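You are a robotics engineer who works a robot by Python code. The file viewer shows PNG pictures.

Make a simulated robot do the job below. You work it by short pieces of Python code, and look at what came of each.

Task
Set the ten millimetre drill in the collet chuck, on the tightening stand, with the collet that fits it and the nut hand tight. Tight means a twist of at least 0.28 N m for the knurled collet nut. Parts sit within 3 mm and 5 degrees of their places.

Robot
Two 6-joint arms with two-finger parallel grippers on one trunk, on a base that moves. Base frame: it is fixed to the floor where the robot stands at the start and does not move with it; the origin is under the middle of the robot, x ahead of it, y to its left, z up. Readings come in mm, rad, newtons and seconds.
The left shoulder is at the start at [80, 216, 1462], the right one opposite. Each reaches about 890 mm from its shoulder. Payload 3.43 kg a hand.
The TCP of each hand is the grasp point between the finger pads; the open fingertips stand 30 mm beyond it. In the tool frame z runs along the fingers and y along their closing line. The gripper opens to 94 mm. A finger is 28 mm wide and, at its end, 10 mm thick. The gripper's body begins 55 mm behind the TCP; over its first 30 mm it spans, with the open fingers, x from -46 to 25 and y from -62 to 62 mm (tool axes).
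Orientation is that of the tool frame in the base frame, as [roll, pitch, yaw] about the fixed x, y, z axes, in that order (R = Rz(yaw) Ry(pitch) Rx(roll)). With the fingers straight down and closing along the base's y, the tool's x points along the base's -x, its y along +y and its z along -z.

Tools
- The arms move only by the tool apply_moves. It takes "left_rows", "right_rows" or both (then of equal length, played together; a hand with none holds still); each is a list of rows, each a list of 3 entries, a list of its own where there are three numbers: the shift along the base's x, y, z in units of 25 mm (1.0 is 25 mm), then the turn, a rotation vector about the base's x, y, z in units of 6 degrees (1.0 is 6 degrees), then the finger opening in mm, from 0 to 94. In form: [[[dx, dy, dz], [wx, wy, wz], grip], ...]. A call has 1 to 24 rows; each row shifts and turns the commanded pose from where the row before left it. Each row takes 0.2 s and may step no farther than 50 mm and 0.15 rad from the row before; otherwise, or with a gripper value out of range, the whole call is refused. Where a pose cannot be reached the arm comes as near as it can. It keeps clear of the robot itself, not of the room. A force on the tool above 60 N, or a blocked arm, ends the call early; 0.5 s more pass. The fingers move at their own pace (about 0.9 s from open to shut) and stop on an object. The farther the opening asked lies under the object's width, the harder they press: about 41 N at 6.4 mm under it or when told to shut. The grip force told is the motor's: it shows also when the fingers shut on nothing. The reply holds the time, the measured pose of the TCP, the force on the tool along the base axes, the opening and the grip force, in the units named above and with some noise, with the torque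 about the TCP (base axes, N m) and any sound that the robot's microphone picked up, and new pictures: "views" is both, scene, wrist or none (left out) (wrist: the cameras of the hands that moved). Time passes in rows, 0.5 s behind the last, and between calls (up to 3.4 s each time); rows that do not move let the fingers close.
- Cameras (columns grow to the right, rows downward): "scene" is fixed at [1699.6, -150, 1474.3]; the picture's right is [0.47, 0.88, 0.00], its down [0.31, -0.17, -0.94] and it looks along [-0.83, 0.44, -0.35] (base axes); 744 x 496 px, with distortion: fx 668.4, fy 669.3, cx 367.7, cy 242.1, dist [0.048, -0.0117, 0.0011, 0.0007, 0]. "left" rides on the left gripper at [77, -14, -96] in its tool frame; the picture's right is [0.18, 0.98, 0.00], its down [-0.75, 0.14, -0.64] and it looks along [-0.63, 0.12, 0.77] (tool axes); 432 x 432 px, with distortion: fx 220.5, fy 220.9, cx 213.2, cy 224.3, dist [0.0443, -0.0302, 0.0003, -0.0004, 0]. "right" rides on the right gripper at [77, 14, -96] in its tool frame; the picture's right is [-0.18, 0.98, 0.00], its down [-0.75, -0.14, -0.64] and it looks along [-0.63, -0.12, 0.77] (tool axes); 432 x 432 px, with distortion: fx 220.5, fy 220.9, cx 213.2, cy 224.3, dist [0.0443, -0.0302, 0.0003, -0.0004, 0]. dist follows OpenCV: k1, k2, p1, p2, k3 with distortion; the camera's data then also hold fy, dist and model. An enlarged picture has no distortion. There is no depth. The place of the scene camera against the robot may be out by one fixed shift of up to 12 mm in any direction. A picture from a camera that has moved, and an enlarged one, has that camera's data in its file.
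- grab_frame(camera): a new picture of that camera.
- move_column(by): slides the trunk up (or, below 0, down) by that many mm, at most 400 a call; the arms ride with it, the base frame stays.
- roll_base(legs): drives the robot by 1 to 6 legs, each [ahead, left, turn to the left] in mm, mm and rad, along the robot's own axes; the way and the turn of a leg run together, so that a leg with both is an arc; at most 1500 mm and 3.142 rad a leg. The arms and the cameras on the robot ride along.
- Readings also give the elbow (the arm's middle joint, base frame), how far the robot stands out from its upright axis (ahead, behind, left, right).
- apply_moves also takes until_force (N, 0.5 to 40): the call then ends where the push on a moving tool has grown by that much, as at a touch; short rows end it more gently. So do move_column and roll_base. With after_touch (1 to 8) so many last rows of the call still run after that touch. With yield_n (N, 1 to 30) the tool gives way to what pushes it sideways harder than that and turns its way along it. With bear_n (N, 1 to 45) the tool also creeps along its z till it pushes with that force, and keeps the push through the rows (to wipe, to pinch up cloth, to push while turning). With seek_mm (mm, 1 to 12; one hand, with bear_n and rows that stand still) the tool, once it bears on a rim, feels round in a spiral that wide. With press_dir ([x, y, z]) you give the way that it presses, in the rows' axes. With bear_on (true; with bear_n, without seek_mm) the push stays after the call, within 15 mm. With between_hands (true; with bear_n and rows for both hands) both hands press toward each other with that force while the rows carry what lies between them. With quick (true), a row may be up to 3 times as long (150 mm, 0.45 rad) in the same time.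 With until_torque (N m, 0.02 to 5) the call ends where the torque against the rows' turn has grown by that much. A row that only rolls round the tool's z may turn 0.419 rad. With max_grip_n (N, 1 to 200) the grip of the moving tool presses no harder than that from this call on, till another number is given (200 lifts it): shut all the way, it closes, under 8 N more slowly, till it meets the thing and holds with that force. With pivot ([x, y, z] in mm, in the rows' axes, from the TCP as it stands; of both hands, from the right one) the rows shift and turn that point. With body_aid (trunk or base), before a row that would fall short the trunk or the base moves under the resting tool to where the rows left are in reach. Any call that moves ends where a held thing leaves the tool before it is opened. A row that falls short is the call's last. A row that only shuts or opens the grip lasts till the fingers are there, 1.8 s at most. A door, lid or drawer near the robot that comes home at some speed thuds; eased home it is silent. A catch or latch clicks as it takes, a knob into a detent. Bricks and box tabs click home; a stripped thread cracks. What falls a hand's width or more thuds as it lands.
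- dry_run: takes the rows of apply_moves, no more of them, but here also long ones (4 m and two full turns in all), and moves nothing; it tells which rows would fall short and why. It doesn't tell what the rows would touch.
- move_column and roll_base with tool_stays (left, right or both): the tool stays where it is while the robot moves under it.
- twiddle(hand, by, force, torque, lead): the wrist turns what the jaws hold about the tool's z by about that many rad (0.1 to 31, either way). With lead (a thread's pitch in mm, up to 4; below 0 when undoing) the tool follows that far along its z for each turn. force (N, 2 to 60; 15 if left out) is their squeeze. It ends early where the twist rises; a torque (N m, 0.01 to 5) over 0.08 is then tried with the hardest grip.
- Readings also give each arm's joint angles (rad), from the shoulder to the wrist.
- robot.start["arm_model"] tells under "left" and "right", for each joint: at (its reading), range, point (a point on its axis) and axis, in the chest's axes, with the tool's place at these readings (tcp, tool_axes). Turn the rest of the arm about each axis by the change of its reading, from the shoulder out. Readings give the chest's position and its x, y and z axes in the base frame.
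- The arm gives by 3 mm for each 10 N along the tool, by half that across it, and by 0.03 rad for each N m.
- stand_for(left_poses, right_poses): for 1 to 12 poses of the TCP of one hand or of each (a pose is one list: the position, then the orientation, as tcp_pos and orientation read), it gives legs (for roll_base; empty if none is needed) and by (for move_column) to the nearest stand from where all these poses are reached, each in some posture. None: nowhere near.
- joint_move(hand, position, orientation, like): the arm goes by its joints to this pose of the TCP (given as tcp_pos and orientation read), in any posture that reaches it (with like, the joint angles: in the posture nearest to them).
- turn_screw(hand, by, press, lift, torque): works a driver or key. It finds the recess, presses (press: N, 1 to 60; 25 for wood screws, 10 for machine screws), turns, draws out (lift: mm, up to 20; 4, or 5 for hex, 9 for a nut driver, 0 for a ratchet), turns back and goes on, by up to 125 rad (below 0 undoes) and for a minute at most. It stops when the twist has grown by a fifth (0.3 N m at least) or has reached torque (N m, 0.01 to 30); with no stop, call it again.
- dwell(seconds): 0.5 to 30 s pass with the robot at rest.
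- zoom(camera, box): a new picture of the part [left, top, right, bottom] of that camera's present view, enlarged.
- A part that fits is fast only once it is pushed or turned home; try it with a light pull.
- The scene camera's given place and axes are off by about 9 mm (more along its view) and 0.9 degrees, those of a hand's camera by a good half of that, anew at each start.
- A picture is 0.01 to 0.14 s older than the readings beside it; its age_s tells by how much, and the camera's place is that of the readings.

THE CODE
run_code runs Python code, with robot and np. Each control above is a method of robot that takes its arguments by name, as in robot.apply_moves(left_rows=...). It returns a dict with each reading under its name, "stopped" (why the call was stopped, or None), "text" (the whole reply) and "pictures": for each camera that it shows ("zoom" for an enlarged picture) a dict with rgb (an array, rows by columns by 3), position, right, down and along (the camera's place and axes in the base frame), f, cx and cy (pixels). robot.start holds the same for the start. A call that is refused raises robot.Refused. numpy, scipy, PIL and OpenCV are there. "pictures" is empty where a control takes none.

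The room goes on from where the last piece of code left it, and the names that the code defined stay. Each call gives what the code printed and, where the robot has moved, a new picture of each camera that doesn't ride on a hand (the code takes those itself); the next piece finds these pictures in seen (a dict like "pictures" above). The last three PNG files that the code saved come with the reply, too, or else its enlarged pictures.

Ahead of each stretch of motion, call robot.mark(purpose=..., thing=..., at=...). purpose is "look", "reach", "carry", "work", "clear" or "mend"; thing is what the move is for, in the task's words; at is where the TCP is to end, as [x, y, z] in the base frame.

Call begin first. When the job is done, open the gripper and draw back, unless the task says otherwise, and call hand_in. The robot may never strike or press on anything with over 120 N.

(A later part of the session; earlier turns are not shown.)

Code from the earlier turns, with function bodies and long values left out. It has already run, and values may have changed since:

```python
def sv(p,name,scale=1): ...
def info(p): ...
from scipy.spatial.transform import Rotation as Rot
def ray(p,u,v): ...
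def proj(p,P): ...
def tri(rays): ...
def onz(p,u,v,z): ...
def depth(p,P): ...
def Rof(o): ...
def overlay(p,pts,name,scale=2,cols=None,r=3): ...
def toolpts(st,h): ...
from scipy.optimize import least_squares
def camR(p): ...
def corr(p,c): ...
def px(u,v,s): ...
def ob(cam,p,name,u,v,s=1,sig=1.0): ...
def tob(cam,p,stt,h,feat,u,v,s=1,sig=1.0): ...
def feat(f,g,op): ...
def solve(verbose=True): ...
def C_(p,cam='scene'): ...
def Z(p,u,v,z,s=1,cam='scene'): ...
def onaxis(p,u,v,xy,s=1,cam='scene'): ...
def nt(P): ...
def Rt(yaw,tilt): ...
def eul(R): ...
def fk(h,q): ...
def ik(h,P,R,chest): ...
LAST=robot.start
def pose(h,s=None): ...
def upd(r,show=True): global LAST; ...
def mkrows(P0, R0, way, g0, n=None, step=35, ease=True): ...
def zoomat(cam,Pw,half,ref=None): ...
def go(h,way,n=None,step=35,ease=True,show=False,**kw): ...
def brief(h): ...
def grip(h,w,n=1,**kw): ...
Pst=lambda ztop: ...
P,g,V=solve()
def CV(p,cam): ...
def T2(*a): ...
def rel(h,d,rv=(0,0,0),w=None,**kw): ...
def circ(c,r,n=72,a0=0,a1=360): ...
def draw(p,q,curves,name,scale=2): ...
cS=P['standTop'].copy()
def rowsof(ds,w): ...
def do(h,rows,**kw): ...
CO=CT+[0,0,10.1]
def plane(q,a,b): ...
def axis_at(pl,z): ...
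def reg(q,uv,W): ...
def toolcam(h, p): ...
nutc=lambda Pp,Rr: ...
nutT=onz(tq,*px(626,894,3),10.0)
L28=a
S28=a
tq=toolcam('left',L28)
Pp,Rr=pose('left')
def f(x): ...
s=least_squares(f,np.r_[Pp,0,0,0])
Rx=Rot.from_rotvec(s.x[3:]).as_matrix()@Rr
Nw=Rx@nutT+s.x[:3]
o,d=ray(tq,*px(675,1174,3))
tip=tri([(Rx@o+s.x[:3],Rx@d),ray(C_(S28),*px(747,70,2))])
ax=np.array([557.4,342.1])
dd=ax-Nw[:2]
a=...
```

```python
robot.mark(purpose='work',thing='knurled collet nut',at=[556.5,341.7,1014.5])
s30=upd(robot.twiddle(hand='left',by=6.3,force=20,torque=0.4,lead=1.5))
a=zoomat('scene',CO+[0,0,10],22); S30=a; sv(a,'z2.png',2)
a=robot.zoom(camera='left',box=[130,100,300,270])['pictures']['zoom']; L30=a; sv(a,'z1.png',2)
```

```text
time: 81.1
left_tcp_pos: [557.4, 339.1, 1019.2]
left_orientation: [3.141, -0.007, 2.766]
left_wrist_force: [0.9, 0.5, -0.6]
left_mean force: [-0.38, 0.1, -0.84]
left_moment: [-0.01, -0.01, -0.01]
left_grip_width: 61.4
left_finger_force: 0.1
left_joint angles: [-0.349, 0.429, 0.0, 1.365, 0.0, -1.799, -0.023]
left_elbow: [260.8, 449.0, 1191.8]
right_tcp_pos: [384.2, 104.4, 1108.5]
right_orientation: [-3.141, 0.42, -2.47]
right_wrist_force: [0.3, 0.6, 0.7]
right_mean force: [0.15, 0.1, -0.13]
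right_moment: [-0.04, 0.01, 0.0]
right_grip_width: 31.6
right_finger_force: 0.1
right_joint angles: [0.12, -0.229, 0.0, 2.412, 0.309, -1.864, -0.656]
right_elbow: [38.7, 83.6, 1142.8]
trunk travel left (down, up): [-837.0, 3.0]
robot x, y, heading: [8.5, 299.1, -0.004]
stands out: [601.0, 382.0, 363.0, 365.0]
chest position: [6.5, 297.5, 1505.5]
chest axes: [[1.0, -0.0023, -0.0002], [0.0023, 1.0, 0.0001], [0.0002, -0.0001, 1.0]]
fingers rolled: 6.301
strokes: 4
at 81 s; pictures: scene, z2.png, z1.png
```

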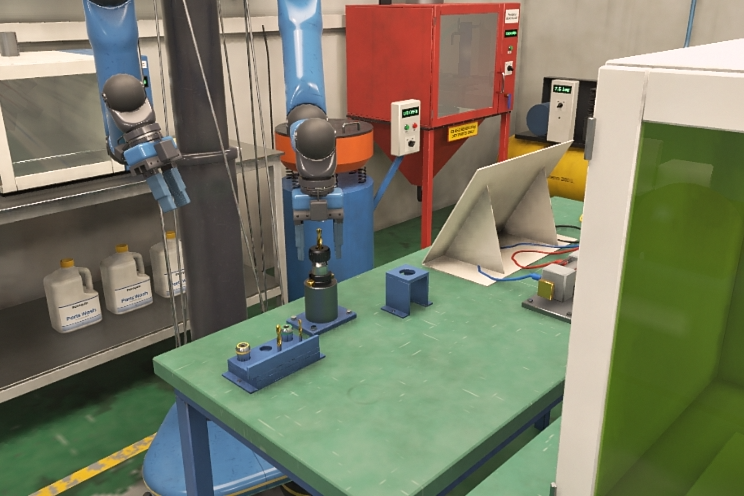

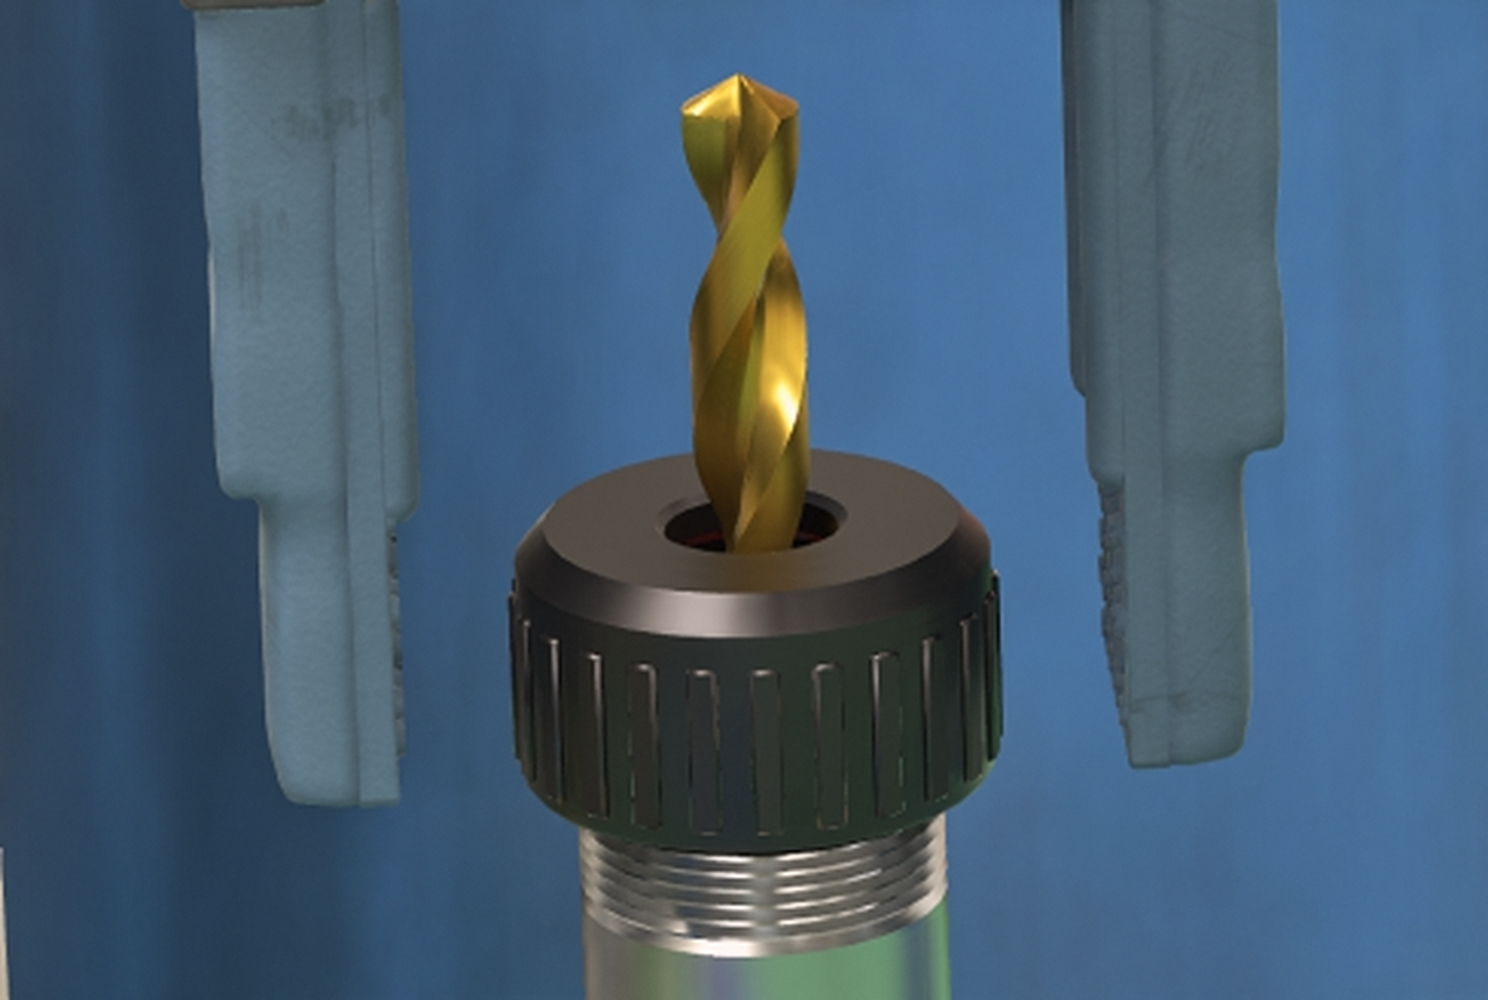

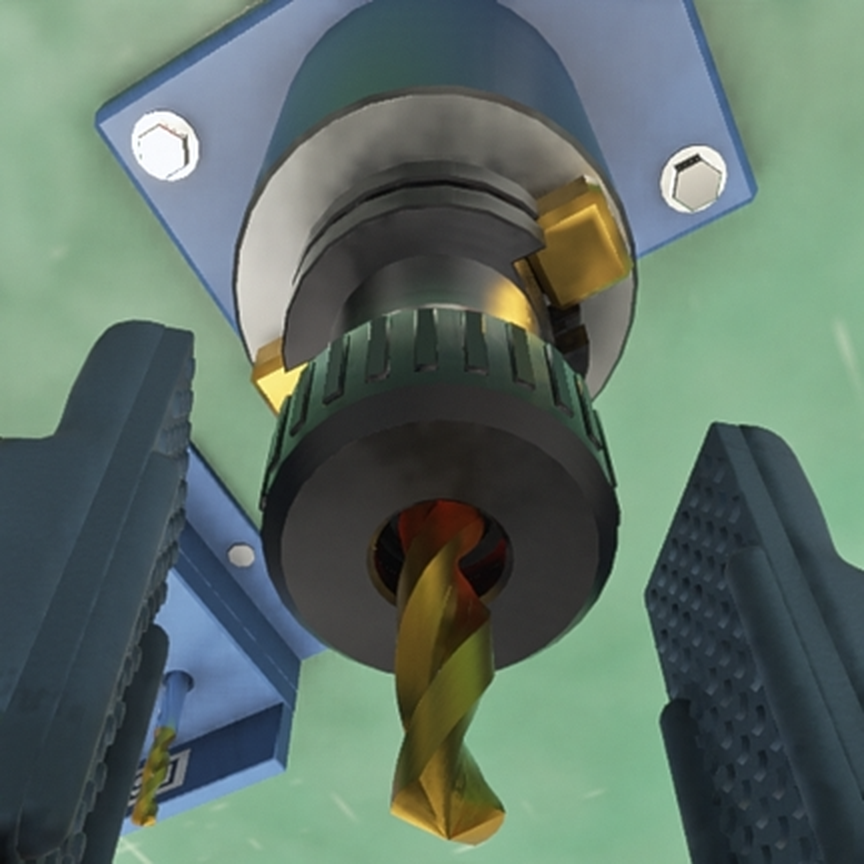

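```python
s31=upd(robot.twiddle(hand='left',by=31,force=20,torque=0.4,lead=1.5))
a=zoomat('scene',CO+[0,0,10],22); S31=a; sv(a,'z2.png',2)
a=robot.zoom(camera='left',box=[130,100,300,270])['pictures']['zoom']; L31=a; sv(a,'z1.png',2)
```

```text
time: 136.4
left_tcp_pos: [558.3, 339.8, 1012.2]
left_orientation: [3.14, -0.003, -2.771]
left_wrist_force: [0.0, 0.4, 0.2]
left_mean force: [0.51, -0.01, 0.63]
left_moment: [0.01, -0.01, -0.02]
left_grip_width: 61.6
left_finger_force: 0.1
left_joint angles: [-0.346, 0.424, 0.0, 1.346, 0.002, -1.775, 0.717]
left_elbow: [259.2, 449.1, 1192.6]
right_tcp_pos: [384.2, 104.5, 1108.5]
right_orientation: [-3.141, 0.42, -2.47]
right_wrist_force: [-0.7, -0.5, -0.2]
right_mean force: [-0.01, -0.15, 0.23]
right_moment: [-0.02, -0.03, -0.03]
right_grip_width: 31.6
right_finger_force: 0.1
right_joint angles: [0.12, -0.229, 0.0, 2.412, 0.309, -1.866, -0.656]
right_elbow: [38.7, 83.6, 1142.8]
trunk travel left (down, up): [-837.0, 3.0]
robot x, y, heading: [8.4, 299.2, -0.004]
stands out: [601.0, 382.0, 363.0, 365.0]
chest position: [6.6, 297.6, 1505.5]
chest axes: [[1.0, -0.0023, -0.0003], [0.0023, 1.0, 0.0], [0.0003, 0.0, 1.0]]
fingers rolled: 19.094
strokes: 9
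stopped: the twist at the wrist rose to the torque asked for
at 136 s; pictures: scene, z2.png, z1.png
```

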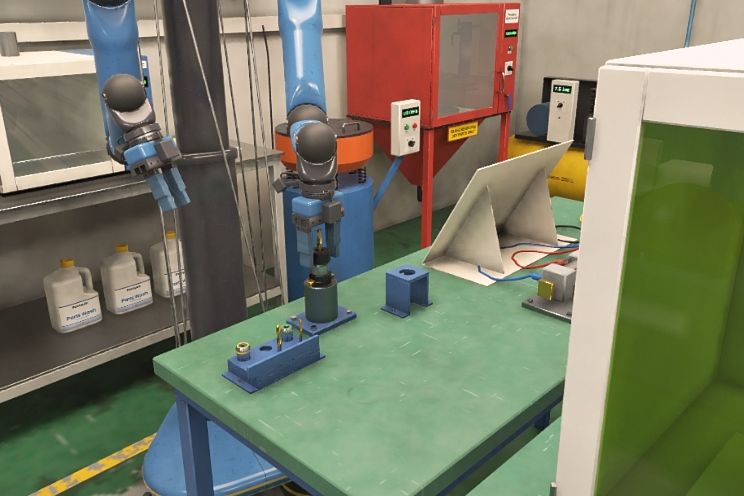

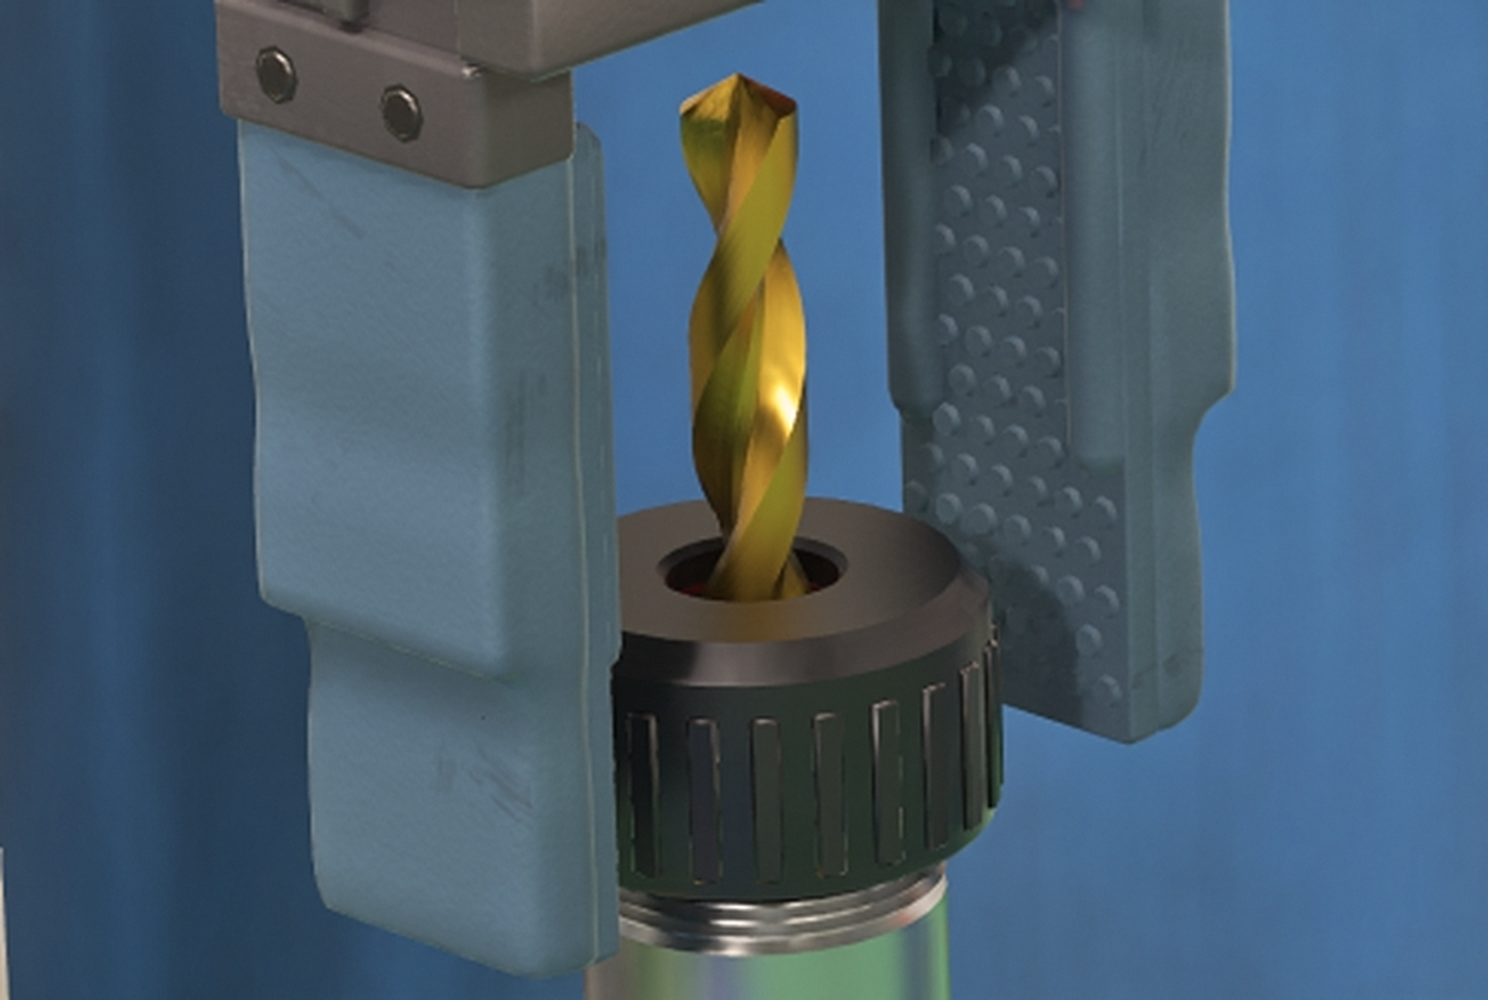

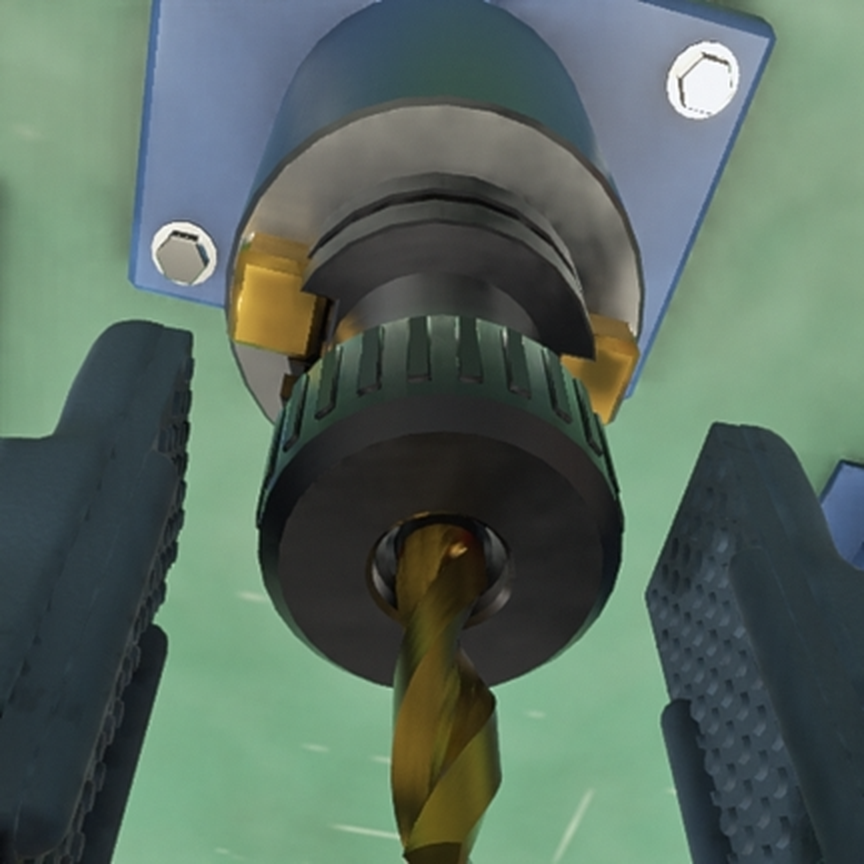

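```python
a=zoomat('scene',cS+[0,0,14],16); S32=a
def slotpts(c,ang,z):
    e=np.array([np.cos(np.radians(ang)),np.sin(np.radians(ang)),0]); n=np.array([-e[1],e[0],0])
    return np.array([np.array([c[0],c[1],z])+e*sx*r+n*sy*8.2 for sx in(1,-1) for sy in(1,-1) for r in(21.5,)])
cur=[(slotpts(cS,-72.3,cS[2]),'red'),(slotpts(cS,-72.3,cS[2]+19.5),'cyan'),(circ(cS,23),'yellow')]
draw(a,C_(a),cur,'z2.png',2)
a=zoomat('left',cS+[0,0,12],45); L32=a; sv(a,'z1.png',3)
```

```text
at 136 s; pictures: z2.png, z1.png
```

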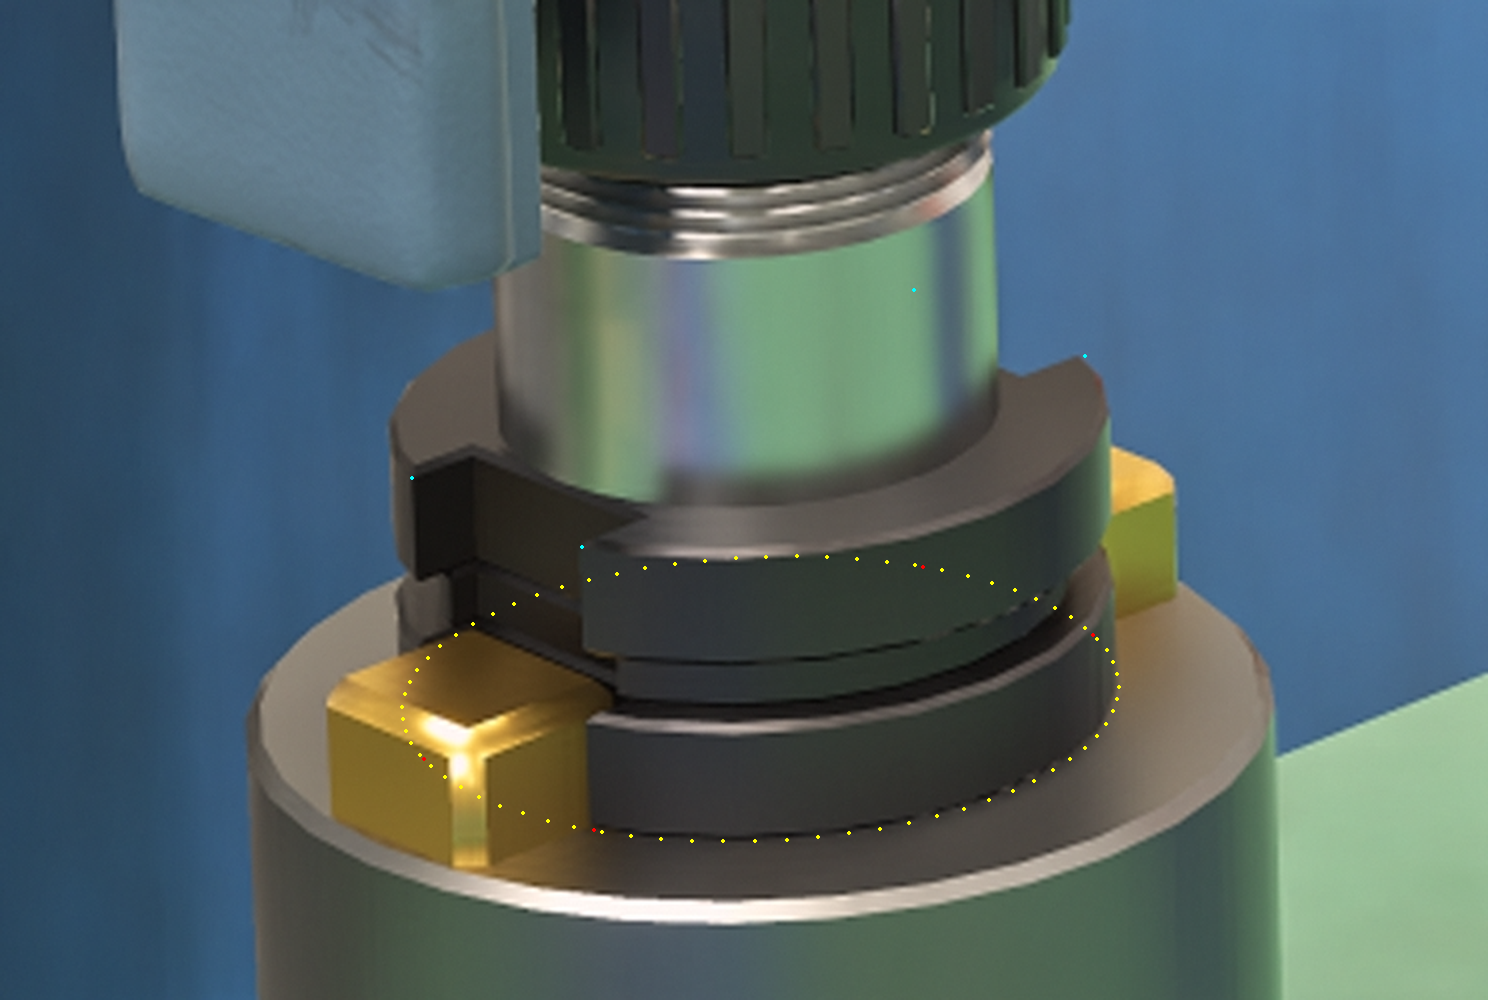

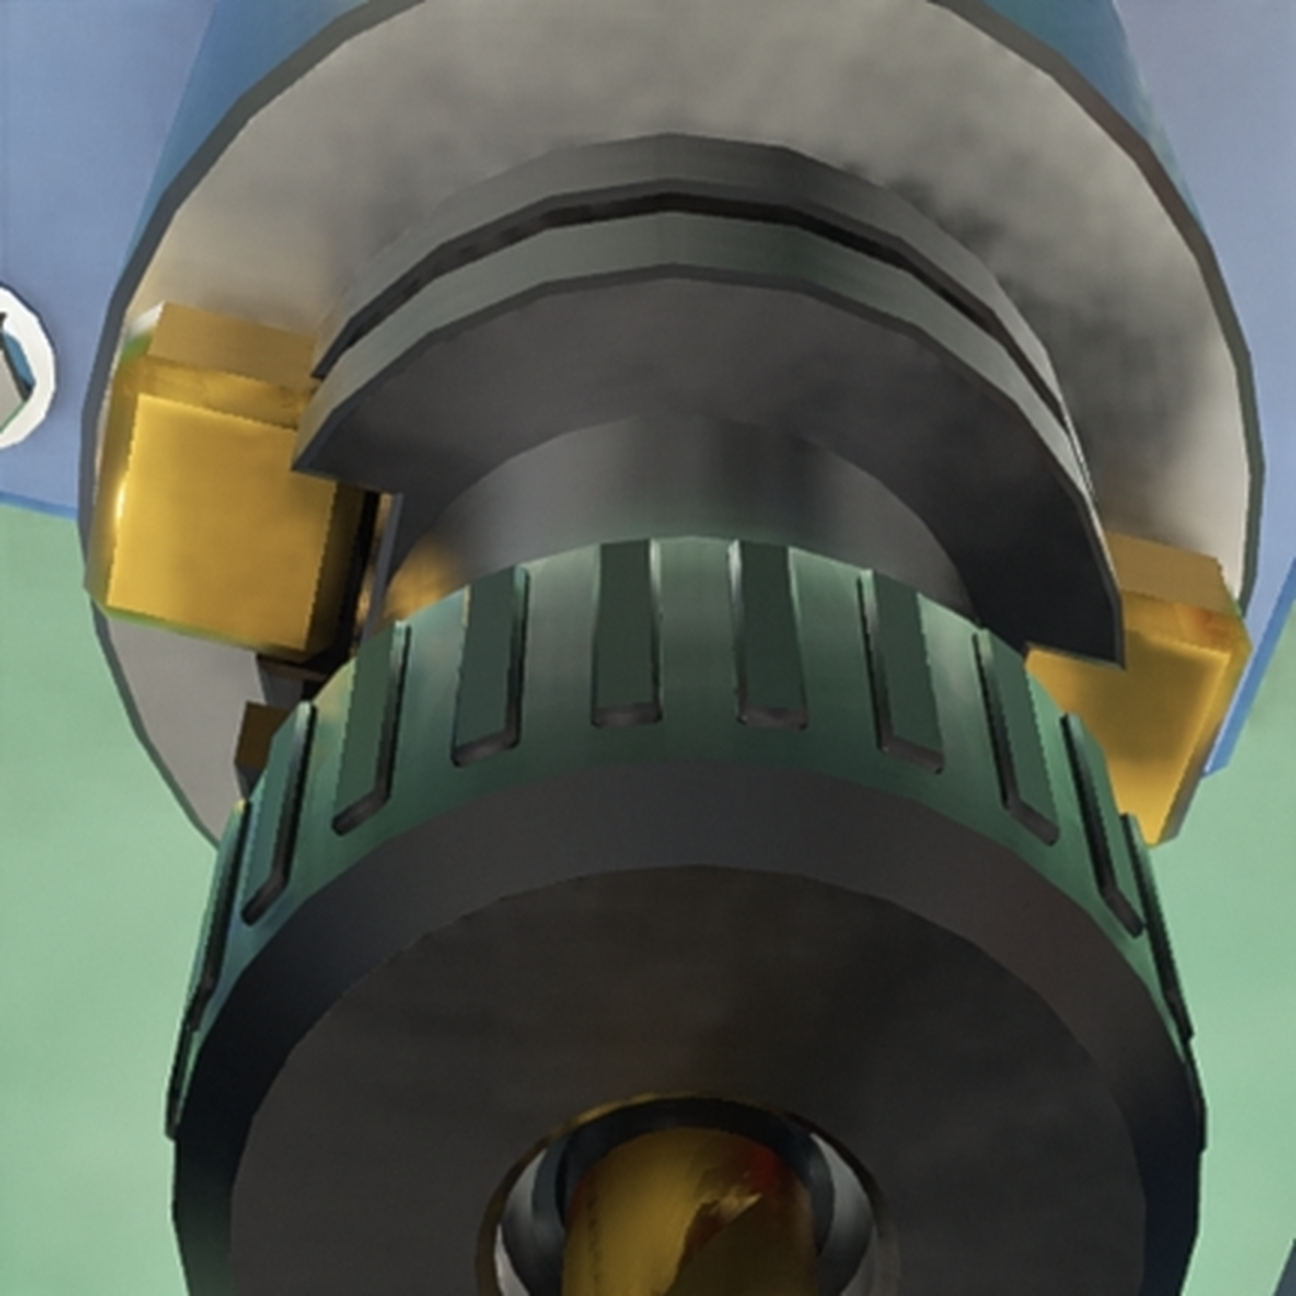

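```python
P0,R0_=pose('left')
robot.mark(purpose='work',thing='ten millimetre drill',at=(P0+[0,0,35]).round(1).tolist())
rows=[[[0,0,dz/25],[0,0,0],w] for dz,w in[(6,61),(11,61),(11,58),(5,40),(2,20)]]
do('left',rows)
s33=grip('left',0,n=3,max_grip_n=15)
if 7<LAST['left_grip_width']<11.5:
    s34=do('left',rowsof([[0,0,.3]]*7,0),until_force=3.5)
a=zoomat('scene',CO+[0,0,-15],32); S34=a; sv(a,'z2.png',2)
```

```text
left t 138.1 stop None P [ 556.6  339.6 1047. ] yaw 21.12 tilt -0.17 roll 0.03 F [-0.8, 0.7, 0.4] M [0.01, 0.0, -0.02] w 20.1 gf 0.1 chest 1505.5
left t 140.2 stop None P [ 557.3  340.7 1047.5] yaw 21.12 tilt -0.17 roll 0.09 F [0.2, 0.8, 0.3] M [0.0, 0.02, 0.01] w 9.1 gf 16.2 chest 1505.5
   left_mean force: [0.06, 0.09, 0.09]
   right_mean force: [-0.01, -0.11, -0.08]
left t 141.8 stop None P [ 557.1  340.4 1047.8] yaw 21.00 tilt -0.11 roll -0.15 F [1.3, -0.9, -1.0] M [-0.05, -0.08, 0.04] w 9.6 gf 15.6 chest 1505.5
at 142 s; pictures: scene, z2.png
```

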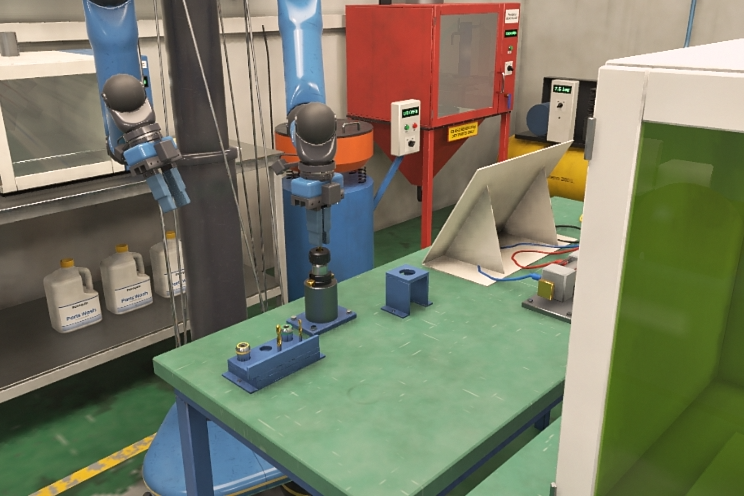

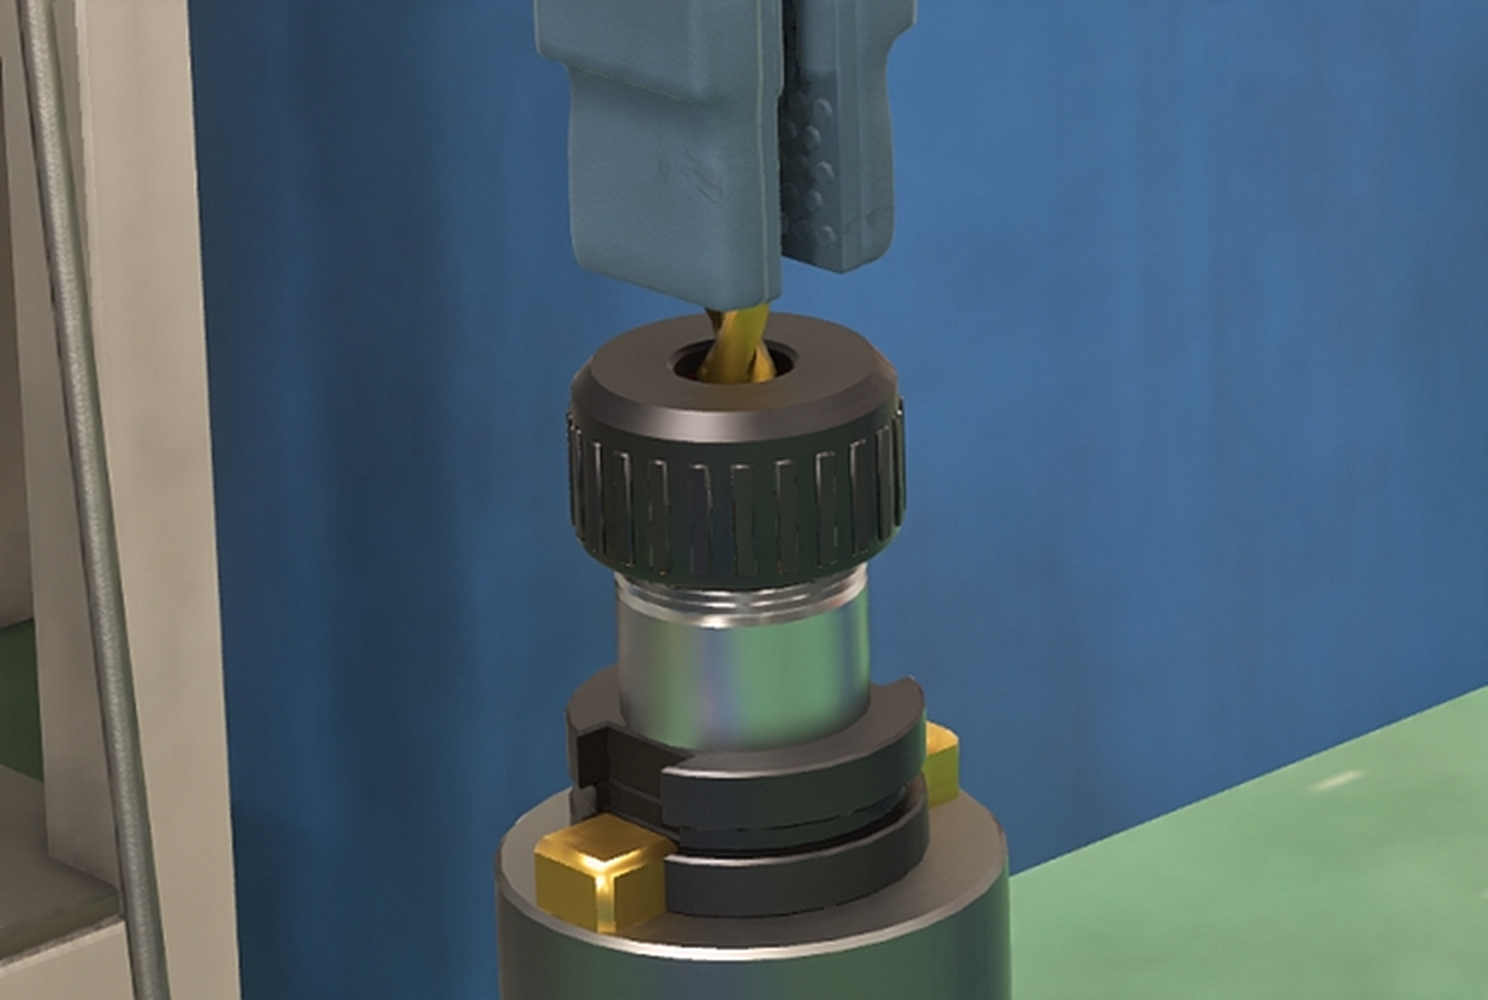

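```python
Sa=zoomat('scene',CO+[0,0,8],12)
s35=do('left',rowsof([[0,0,.3]]*5+[[0,0,0]]*3,0),until_force=3.5)
Sb=zoomat('scene',CO+[0,0,8],12)
sv({'rgb':np.vstack([Sa['rgb'],Sb['rgb']])},'z1.png',1.3)
```

```text
left t 143.6 stop None P [ 558.5  340.7 1051. ] yaw 21.00 tilt -0.17 roll 0.09 F [0.5, 0.2, 0.1] M [0.04, 0.02, -0.02] w 9.6 gf 15.1 chest 1505.5
   left_mean force: [0.05, -0.39, -0.31]
   right_mean force: [-0.12, -0.09, 0.17]
at 144 s; pictures: scene, z1.png
```

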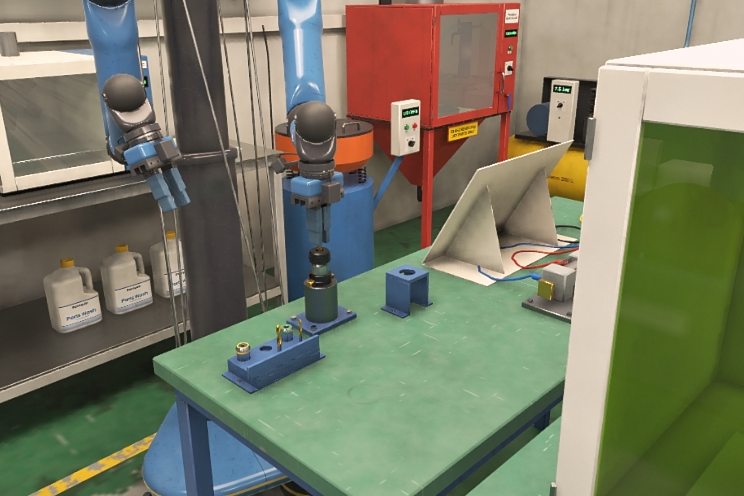

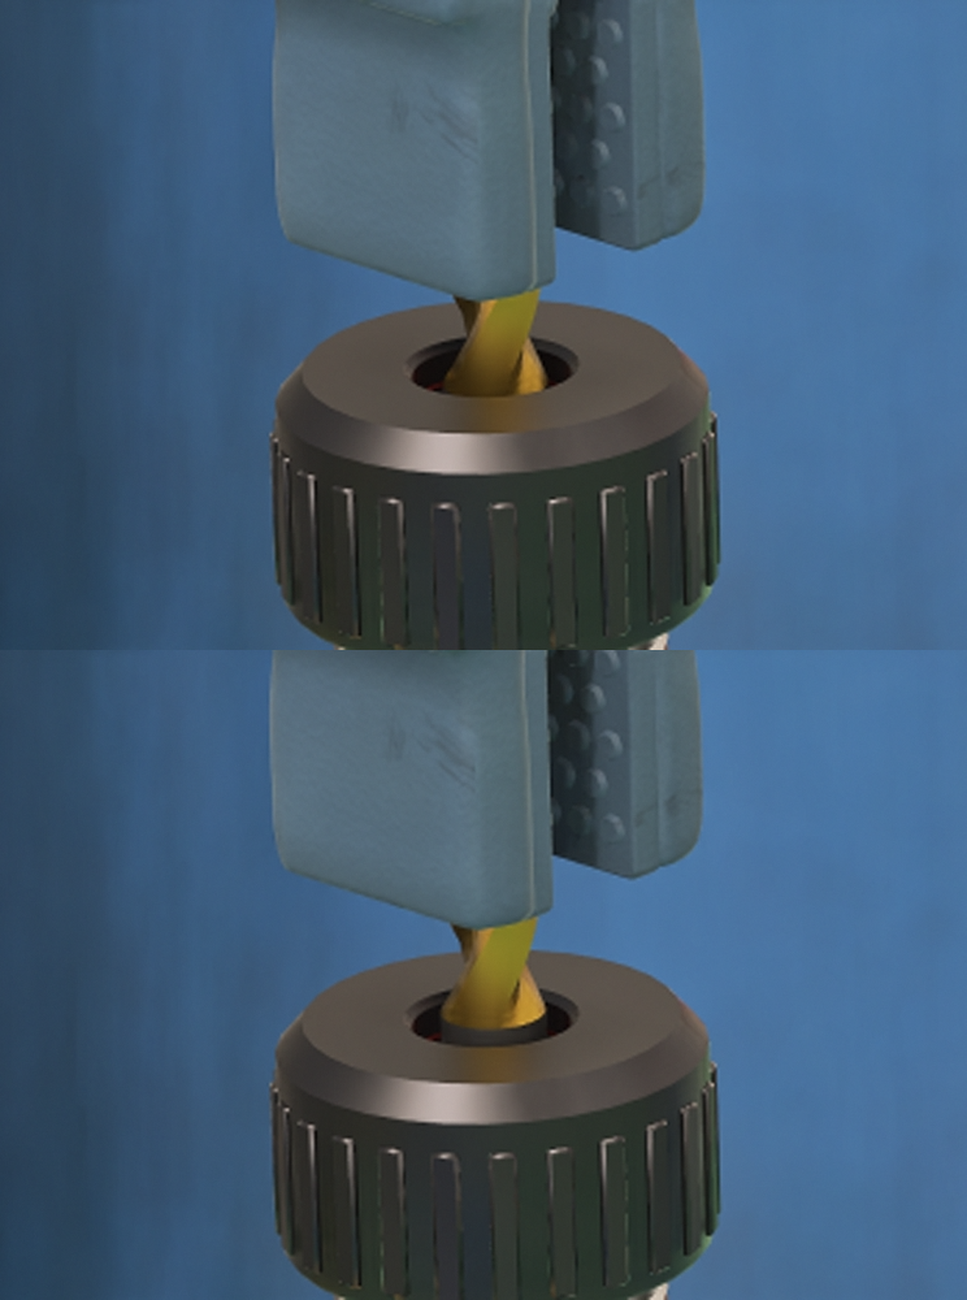

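```python
robot.mark(purpose='mend',thing='ten millimetre drill',at=[557.3,340.7,1047.0])
s36=do('left',rowsof([[0,0,0]]+[[0,0,-1]]*3+[[0,0,-.7]]*12,0),until_force=18,max_grip_n=200)
Sc=zoomat('scene',CO+[0,0,8],12)
sv({'rgb':np.vstack([Sb['rgb'],Sc['rgb']])},'z1.png',1.3)
```

```text
left t 147.2 stop None P [ 556.7  340.  1046.3] yaw 21.12 tilt -0.06 roll -0.03 F [-0.7, 1.2, 16.3] M [0.08, 0.11, 0.0] w 8.9 gf 41.0 chest 1504.6
at 147 s; pictures: scene, z1.png
```

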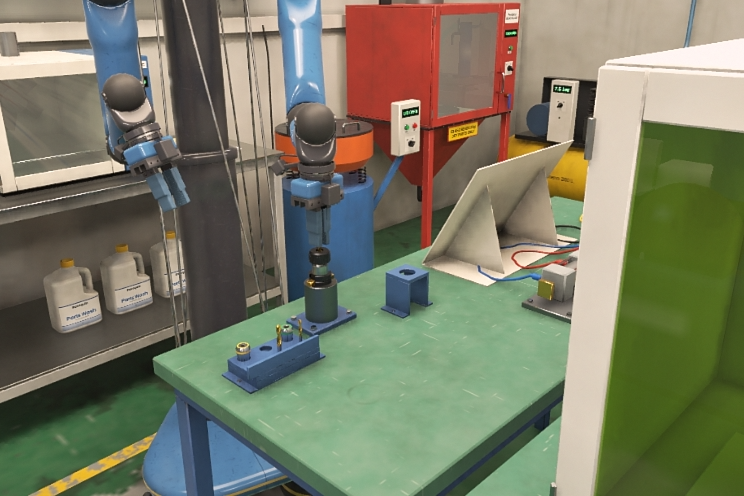

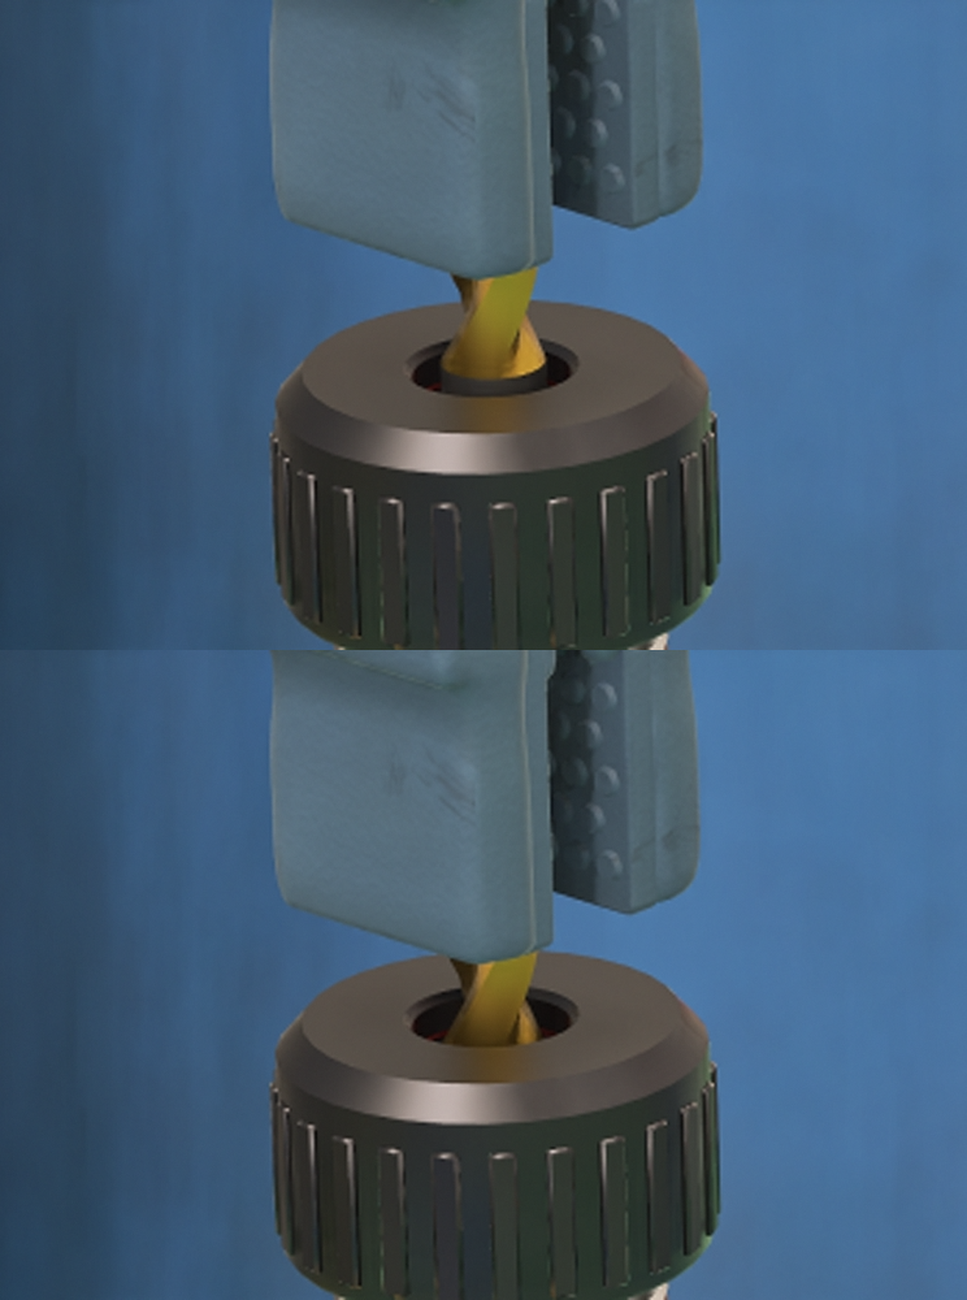

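```python
robot.mark(purpose='work',thing='ten millimetre drill',at=[557.3,340.7,1048.0])
s37=do('left',rowsof([[0,0,2.5]]*3+[[0,0,.7],[0,0,.6]]+[[0,0,0]]*3,0))
Sd=zoomat('scene',CO+[0,0,8],12)
sv({'rgb':np.vstack([Sc['rgb'],Sd['rgb']])},'z1.png',1.3)
```

```text
left t 148.8 stop None P [ 557.1  341.3 1047.3] yaw 21.00 tilt -0.23 roll 0.09 F [0.0, 0.0, -0.3] M [0.02, -0.01, -0.03] w 8.9 gf 40.5 chest 1504.7
   left_mean force: [-0.26, -0.15, -0.76]
   right_mean force: [0.09, 0.0, 0.3]
at 149 s; pictures: scene, z1.png
```

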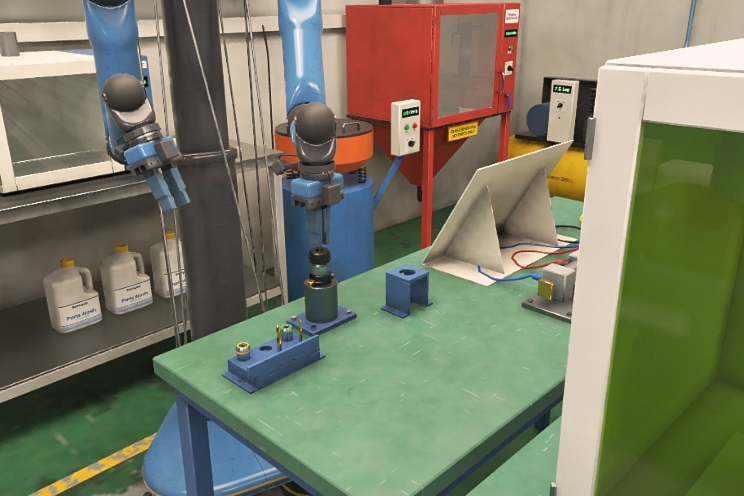

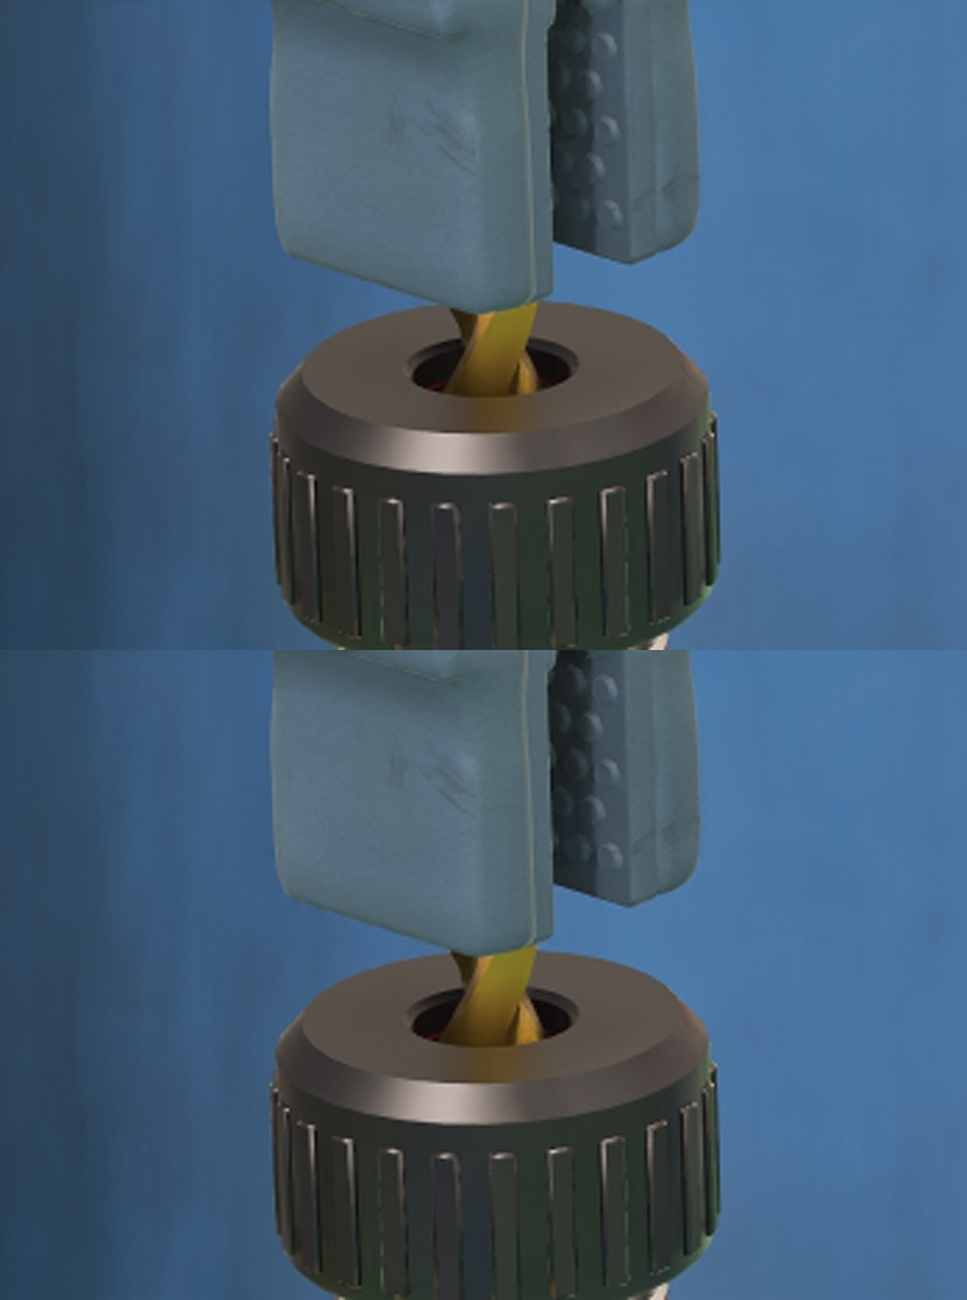

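```python
robot.mark(purpose='mend',thing='knurled collet nut',at=[557.3,340.5,1013.5])
rows=[[[0,0,dz/25],[0,0,0],w] for dz,w in[(-1,0),(0,30),(0,54),(-2,54),(-6,54),(-10,54),(-10,54),(-5,54),(-1,54)]]
do('left',rows)
grip('left',30)
def turn(degs,w=30,lead=1.5): return [[[0,0,a/360*lead/25],[0,0,a/6],w] for a in degs]
Se=zoomat('scene',CO+[0,0,-25],26)
if 39<LAST['left_grip_width']<43:
    s38=do('left',turn([2,2,2,0,0]))
Sf=zoomat('scene',CO+[0,0,-25],26)
sv({'rgb':np.vstack([Se['rgb'],Sf['rgb']])},'z1.png',1.5)
```

```text
left t 151.5 stop None P [ 558.2  340.9 1013.2] yaw 21.00 tilt -0.23 roll 0.09 F [-0.3, -1.3, -0.2] M [-0.01, 0.01, -0.01] w 53.9 gf 0.0 chest 1504.7
left t 152.5 stop None P [ 558.4  340.9 1012.8] yaw 21.12 tilt -0.23 roll -0.03 F [-0.5, -0.7, 0.7] M [0.03, -0.02, 0.05] w 40.1 gf 40.9 chest 1504.7
   left_mean force: [-0.36, 0.21, -0.2]
   right_mean force: [-0.12, -0.06, -0.01]
left t 153.8 stop None P [ 558.5  340.8 1012.8] yaw 26.33 tilt -0.23 roll 0.09 F [1.4, -0.1, -0.1] M [-0.09, -0.02, -0.26] w 40.6 gf 41.3 chest 1504.7
   left_mean force: [1.08, -0.64, 0.16]
   right_mean force: [-0.16, 0.08, -0.19]
at 154 s; pictures: scene, z1.png
```

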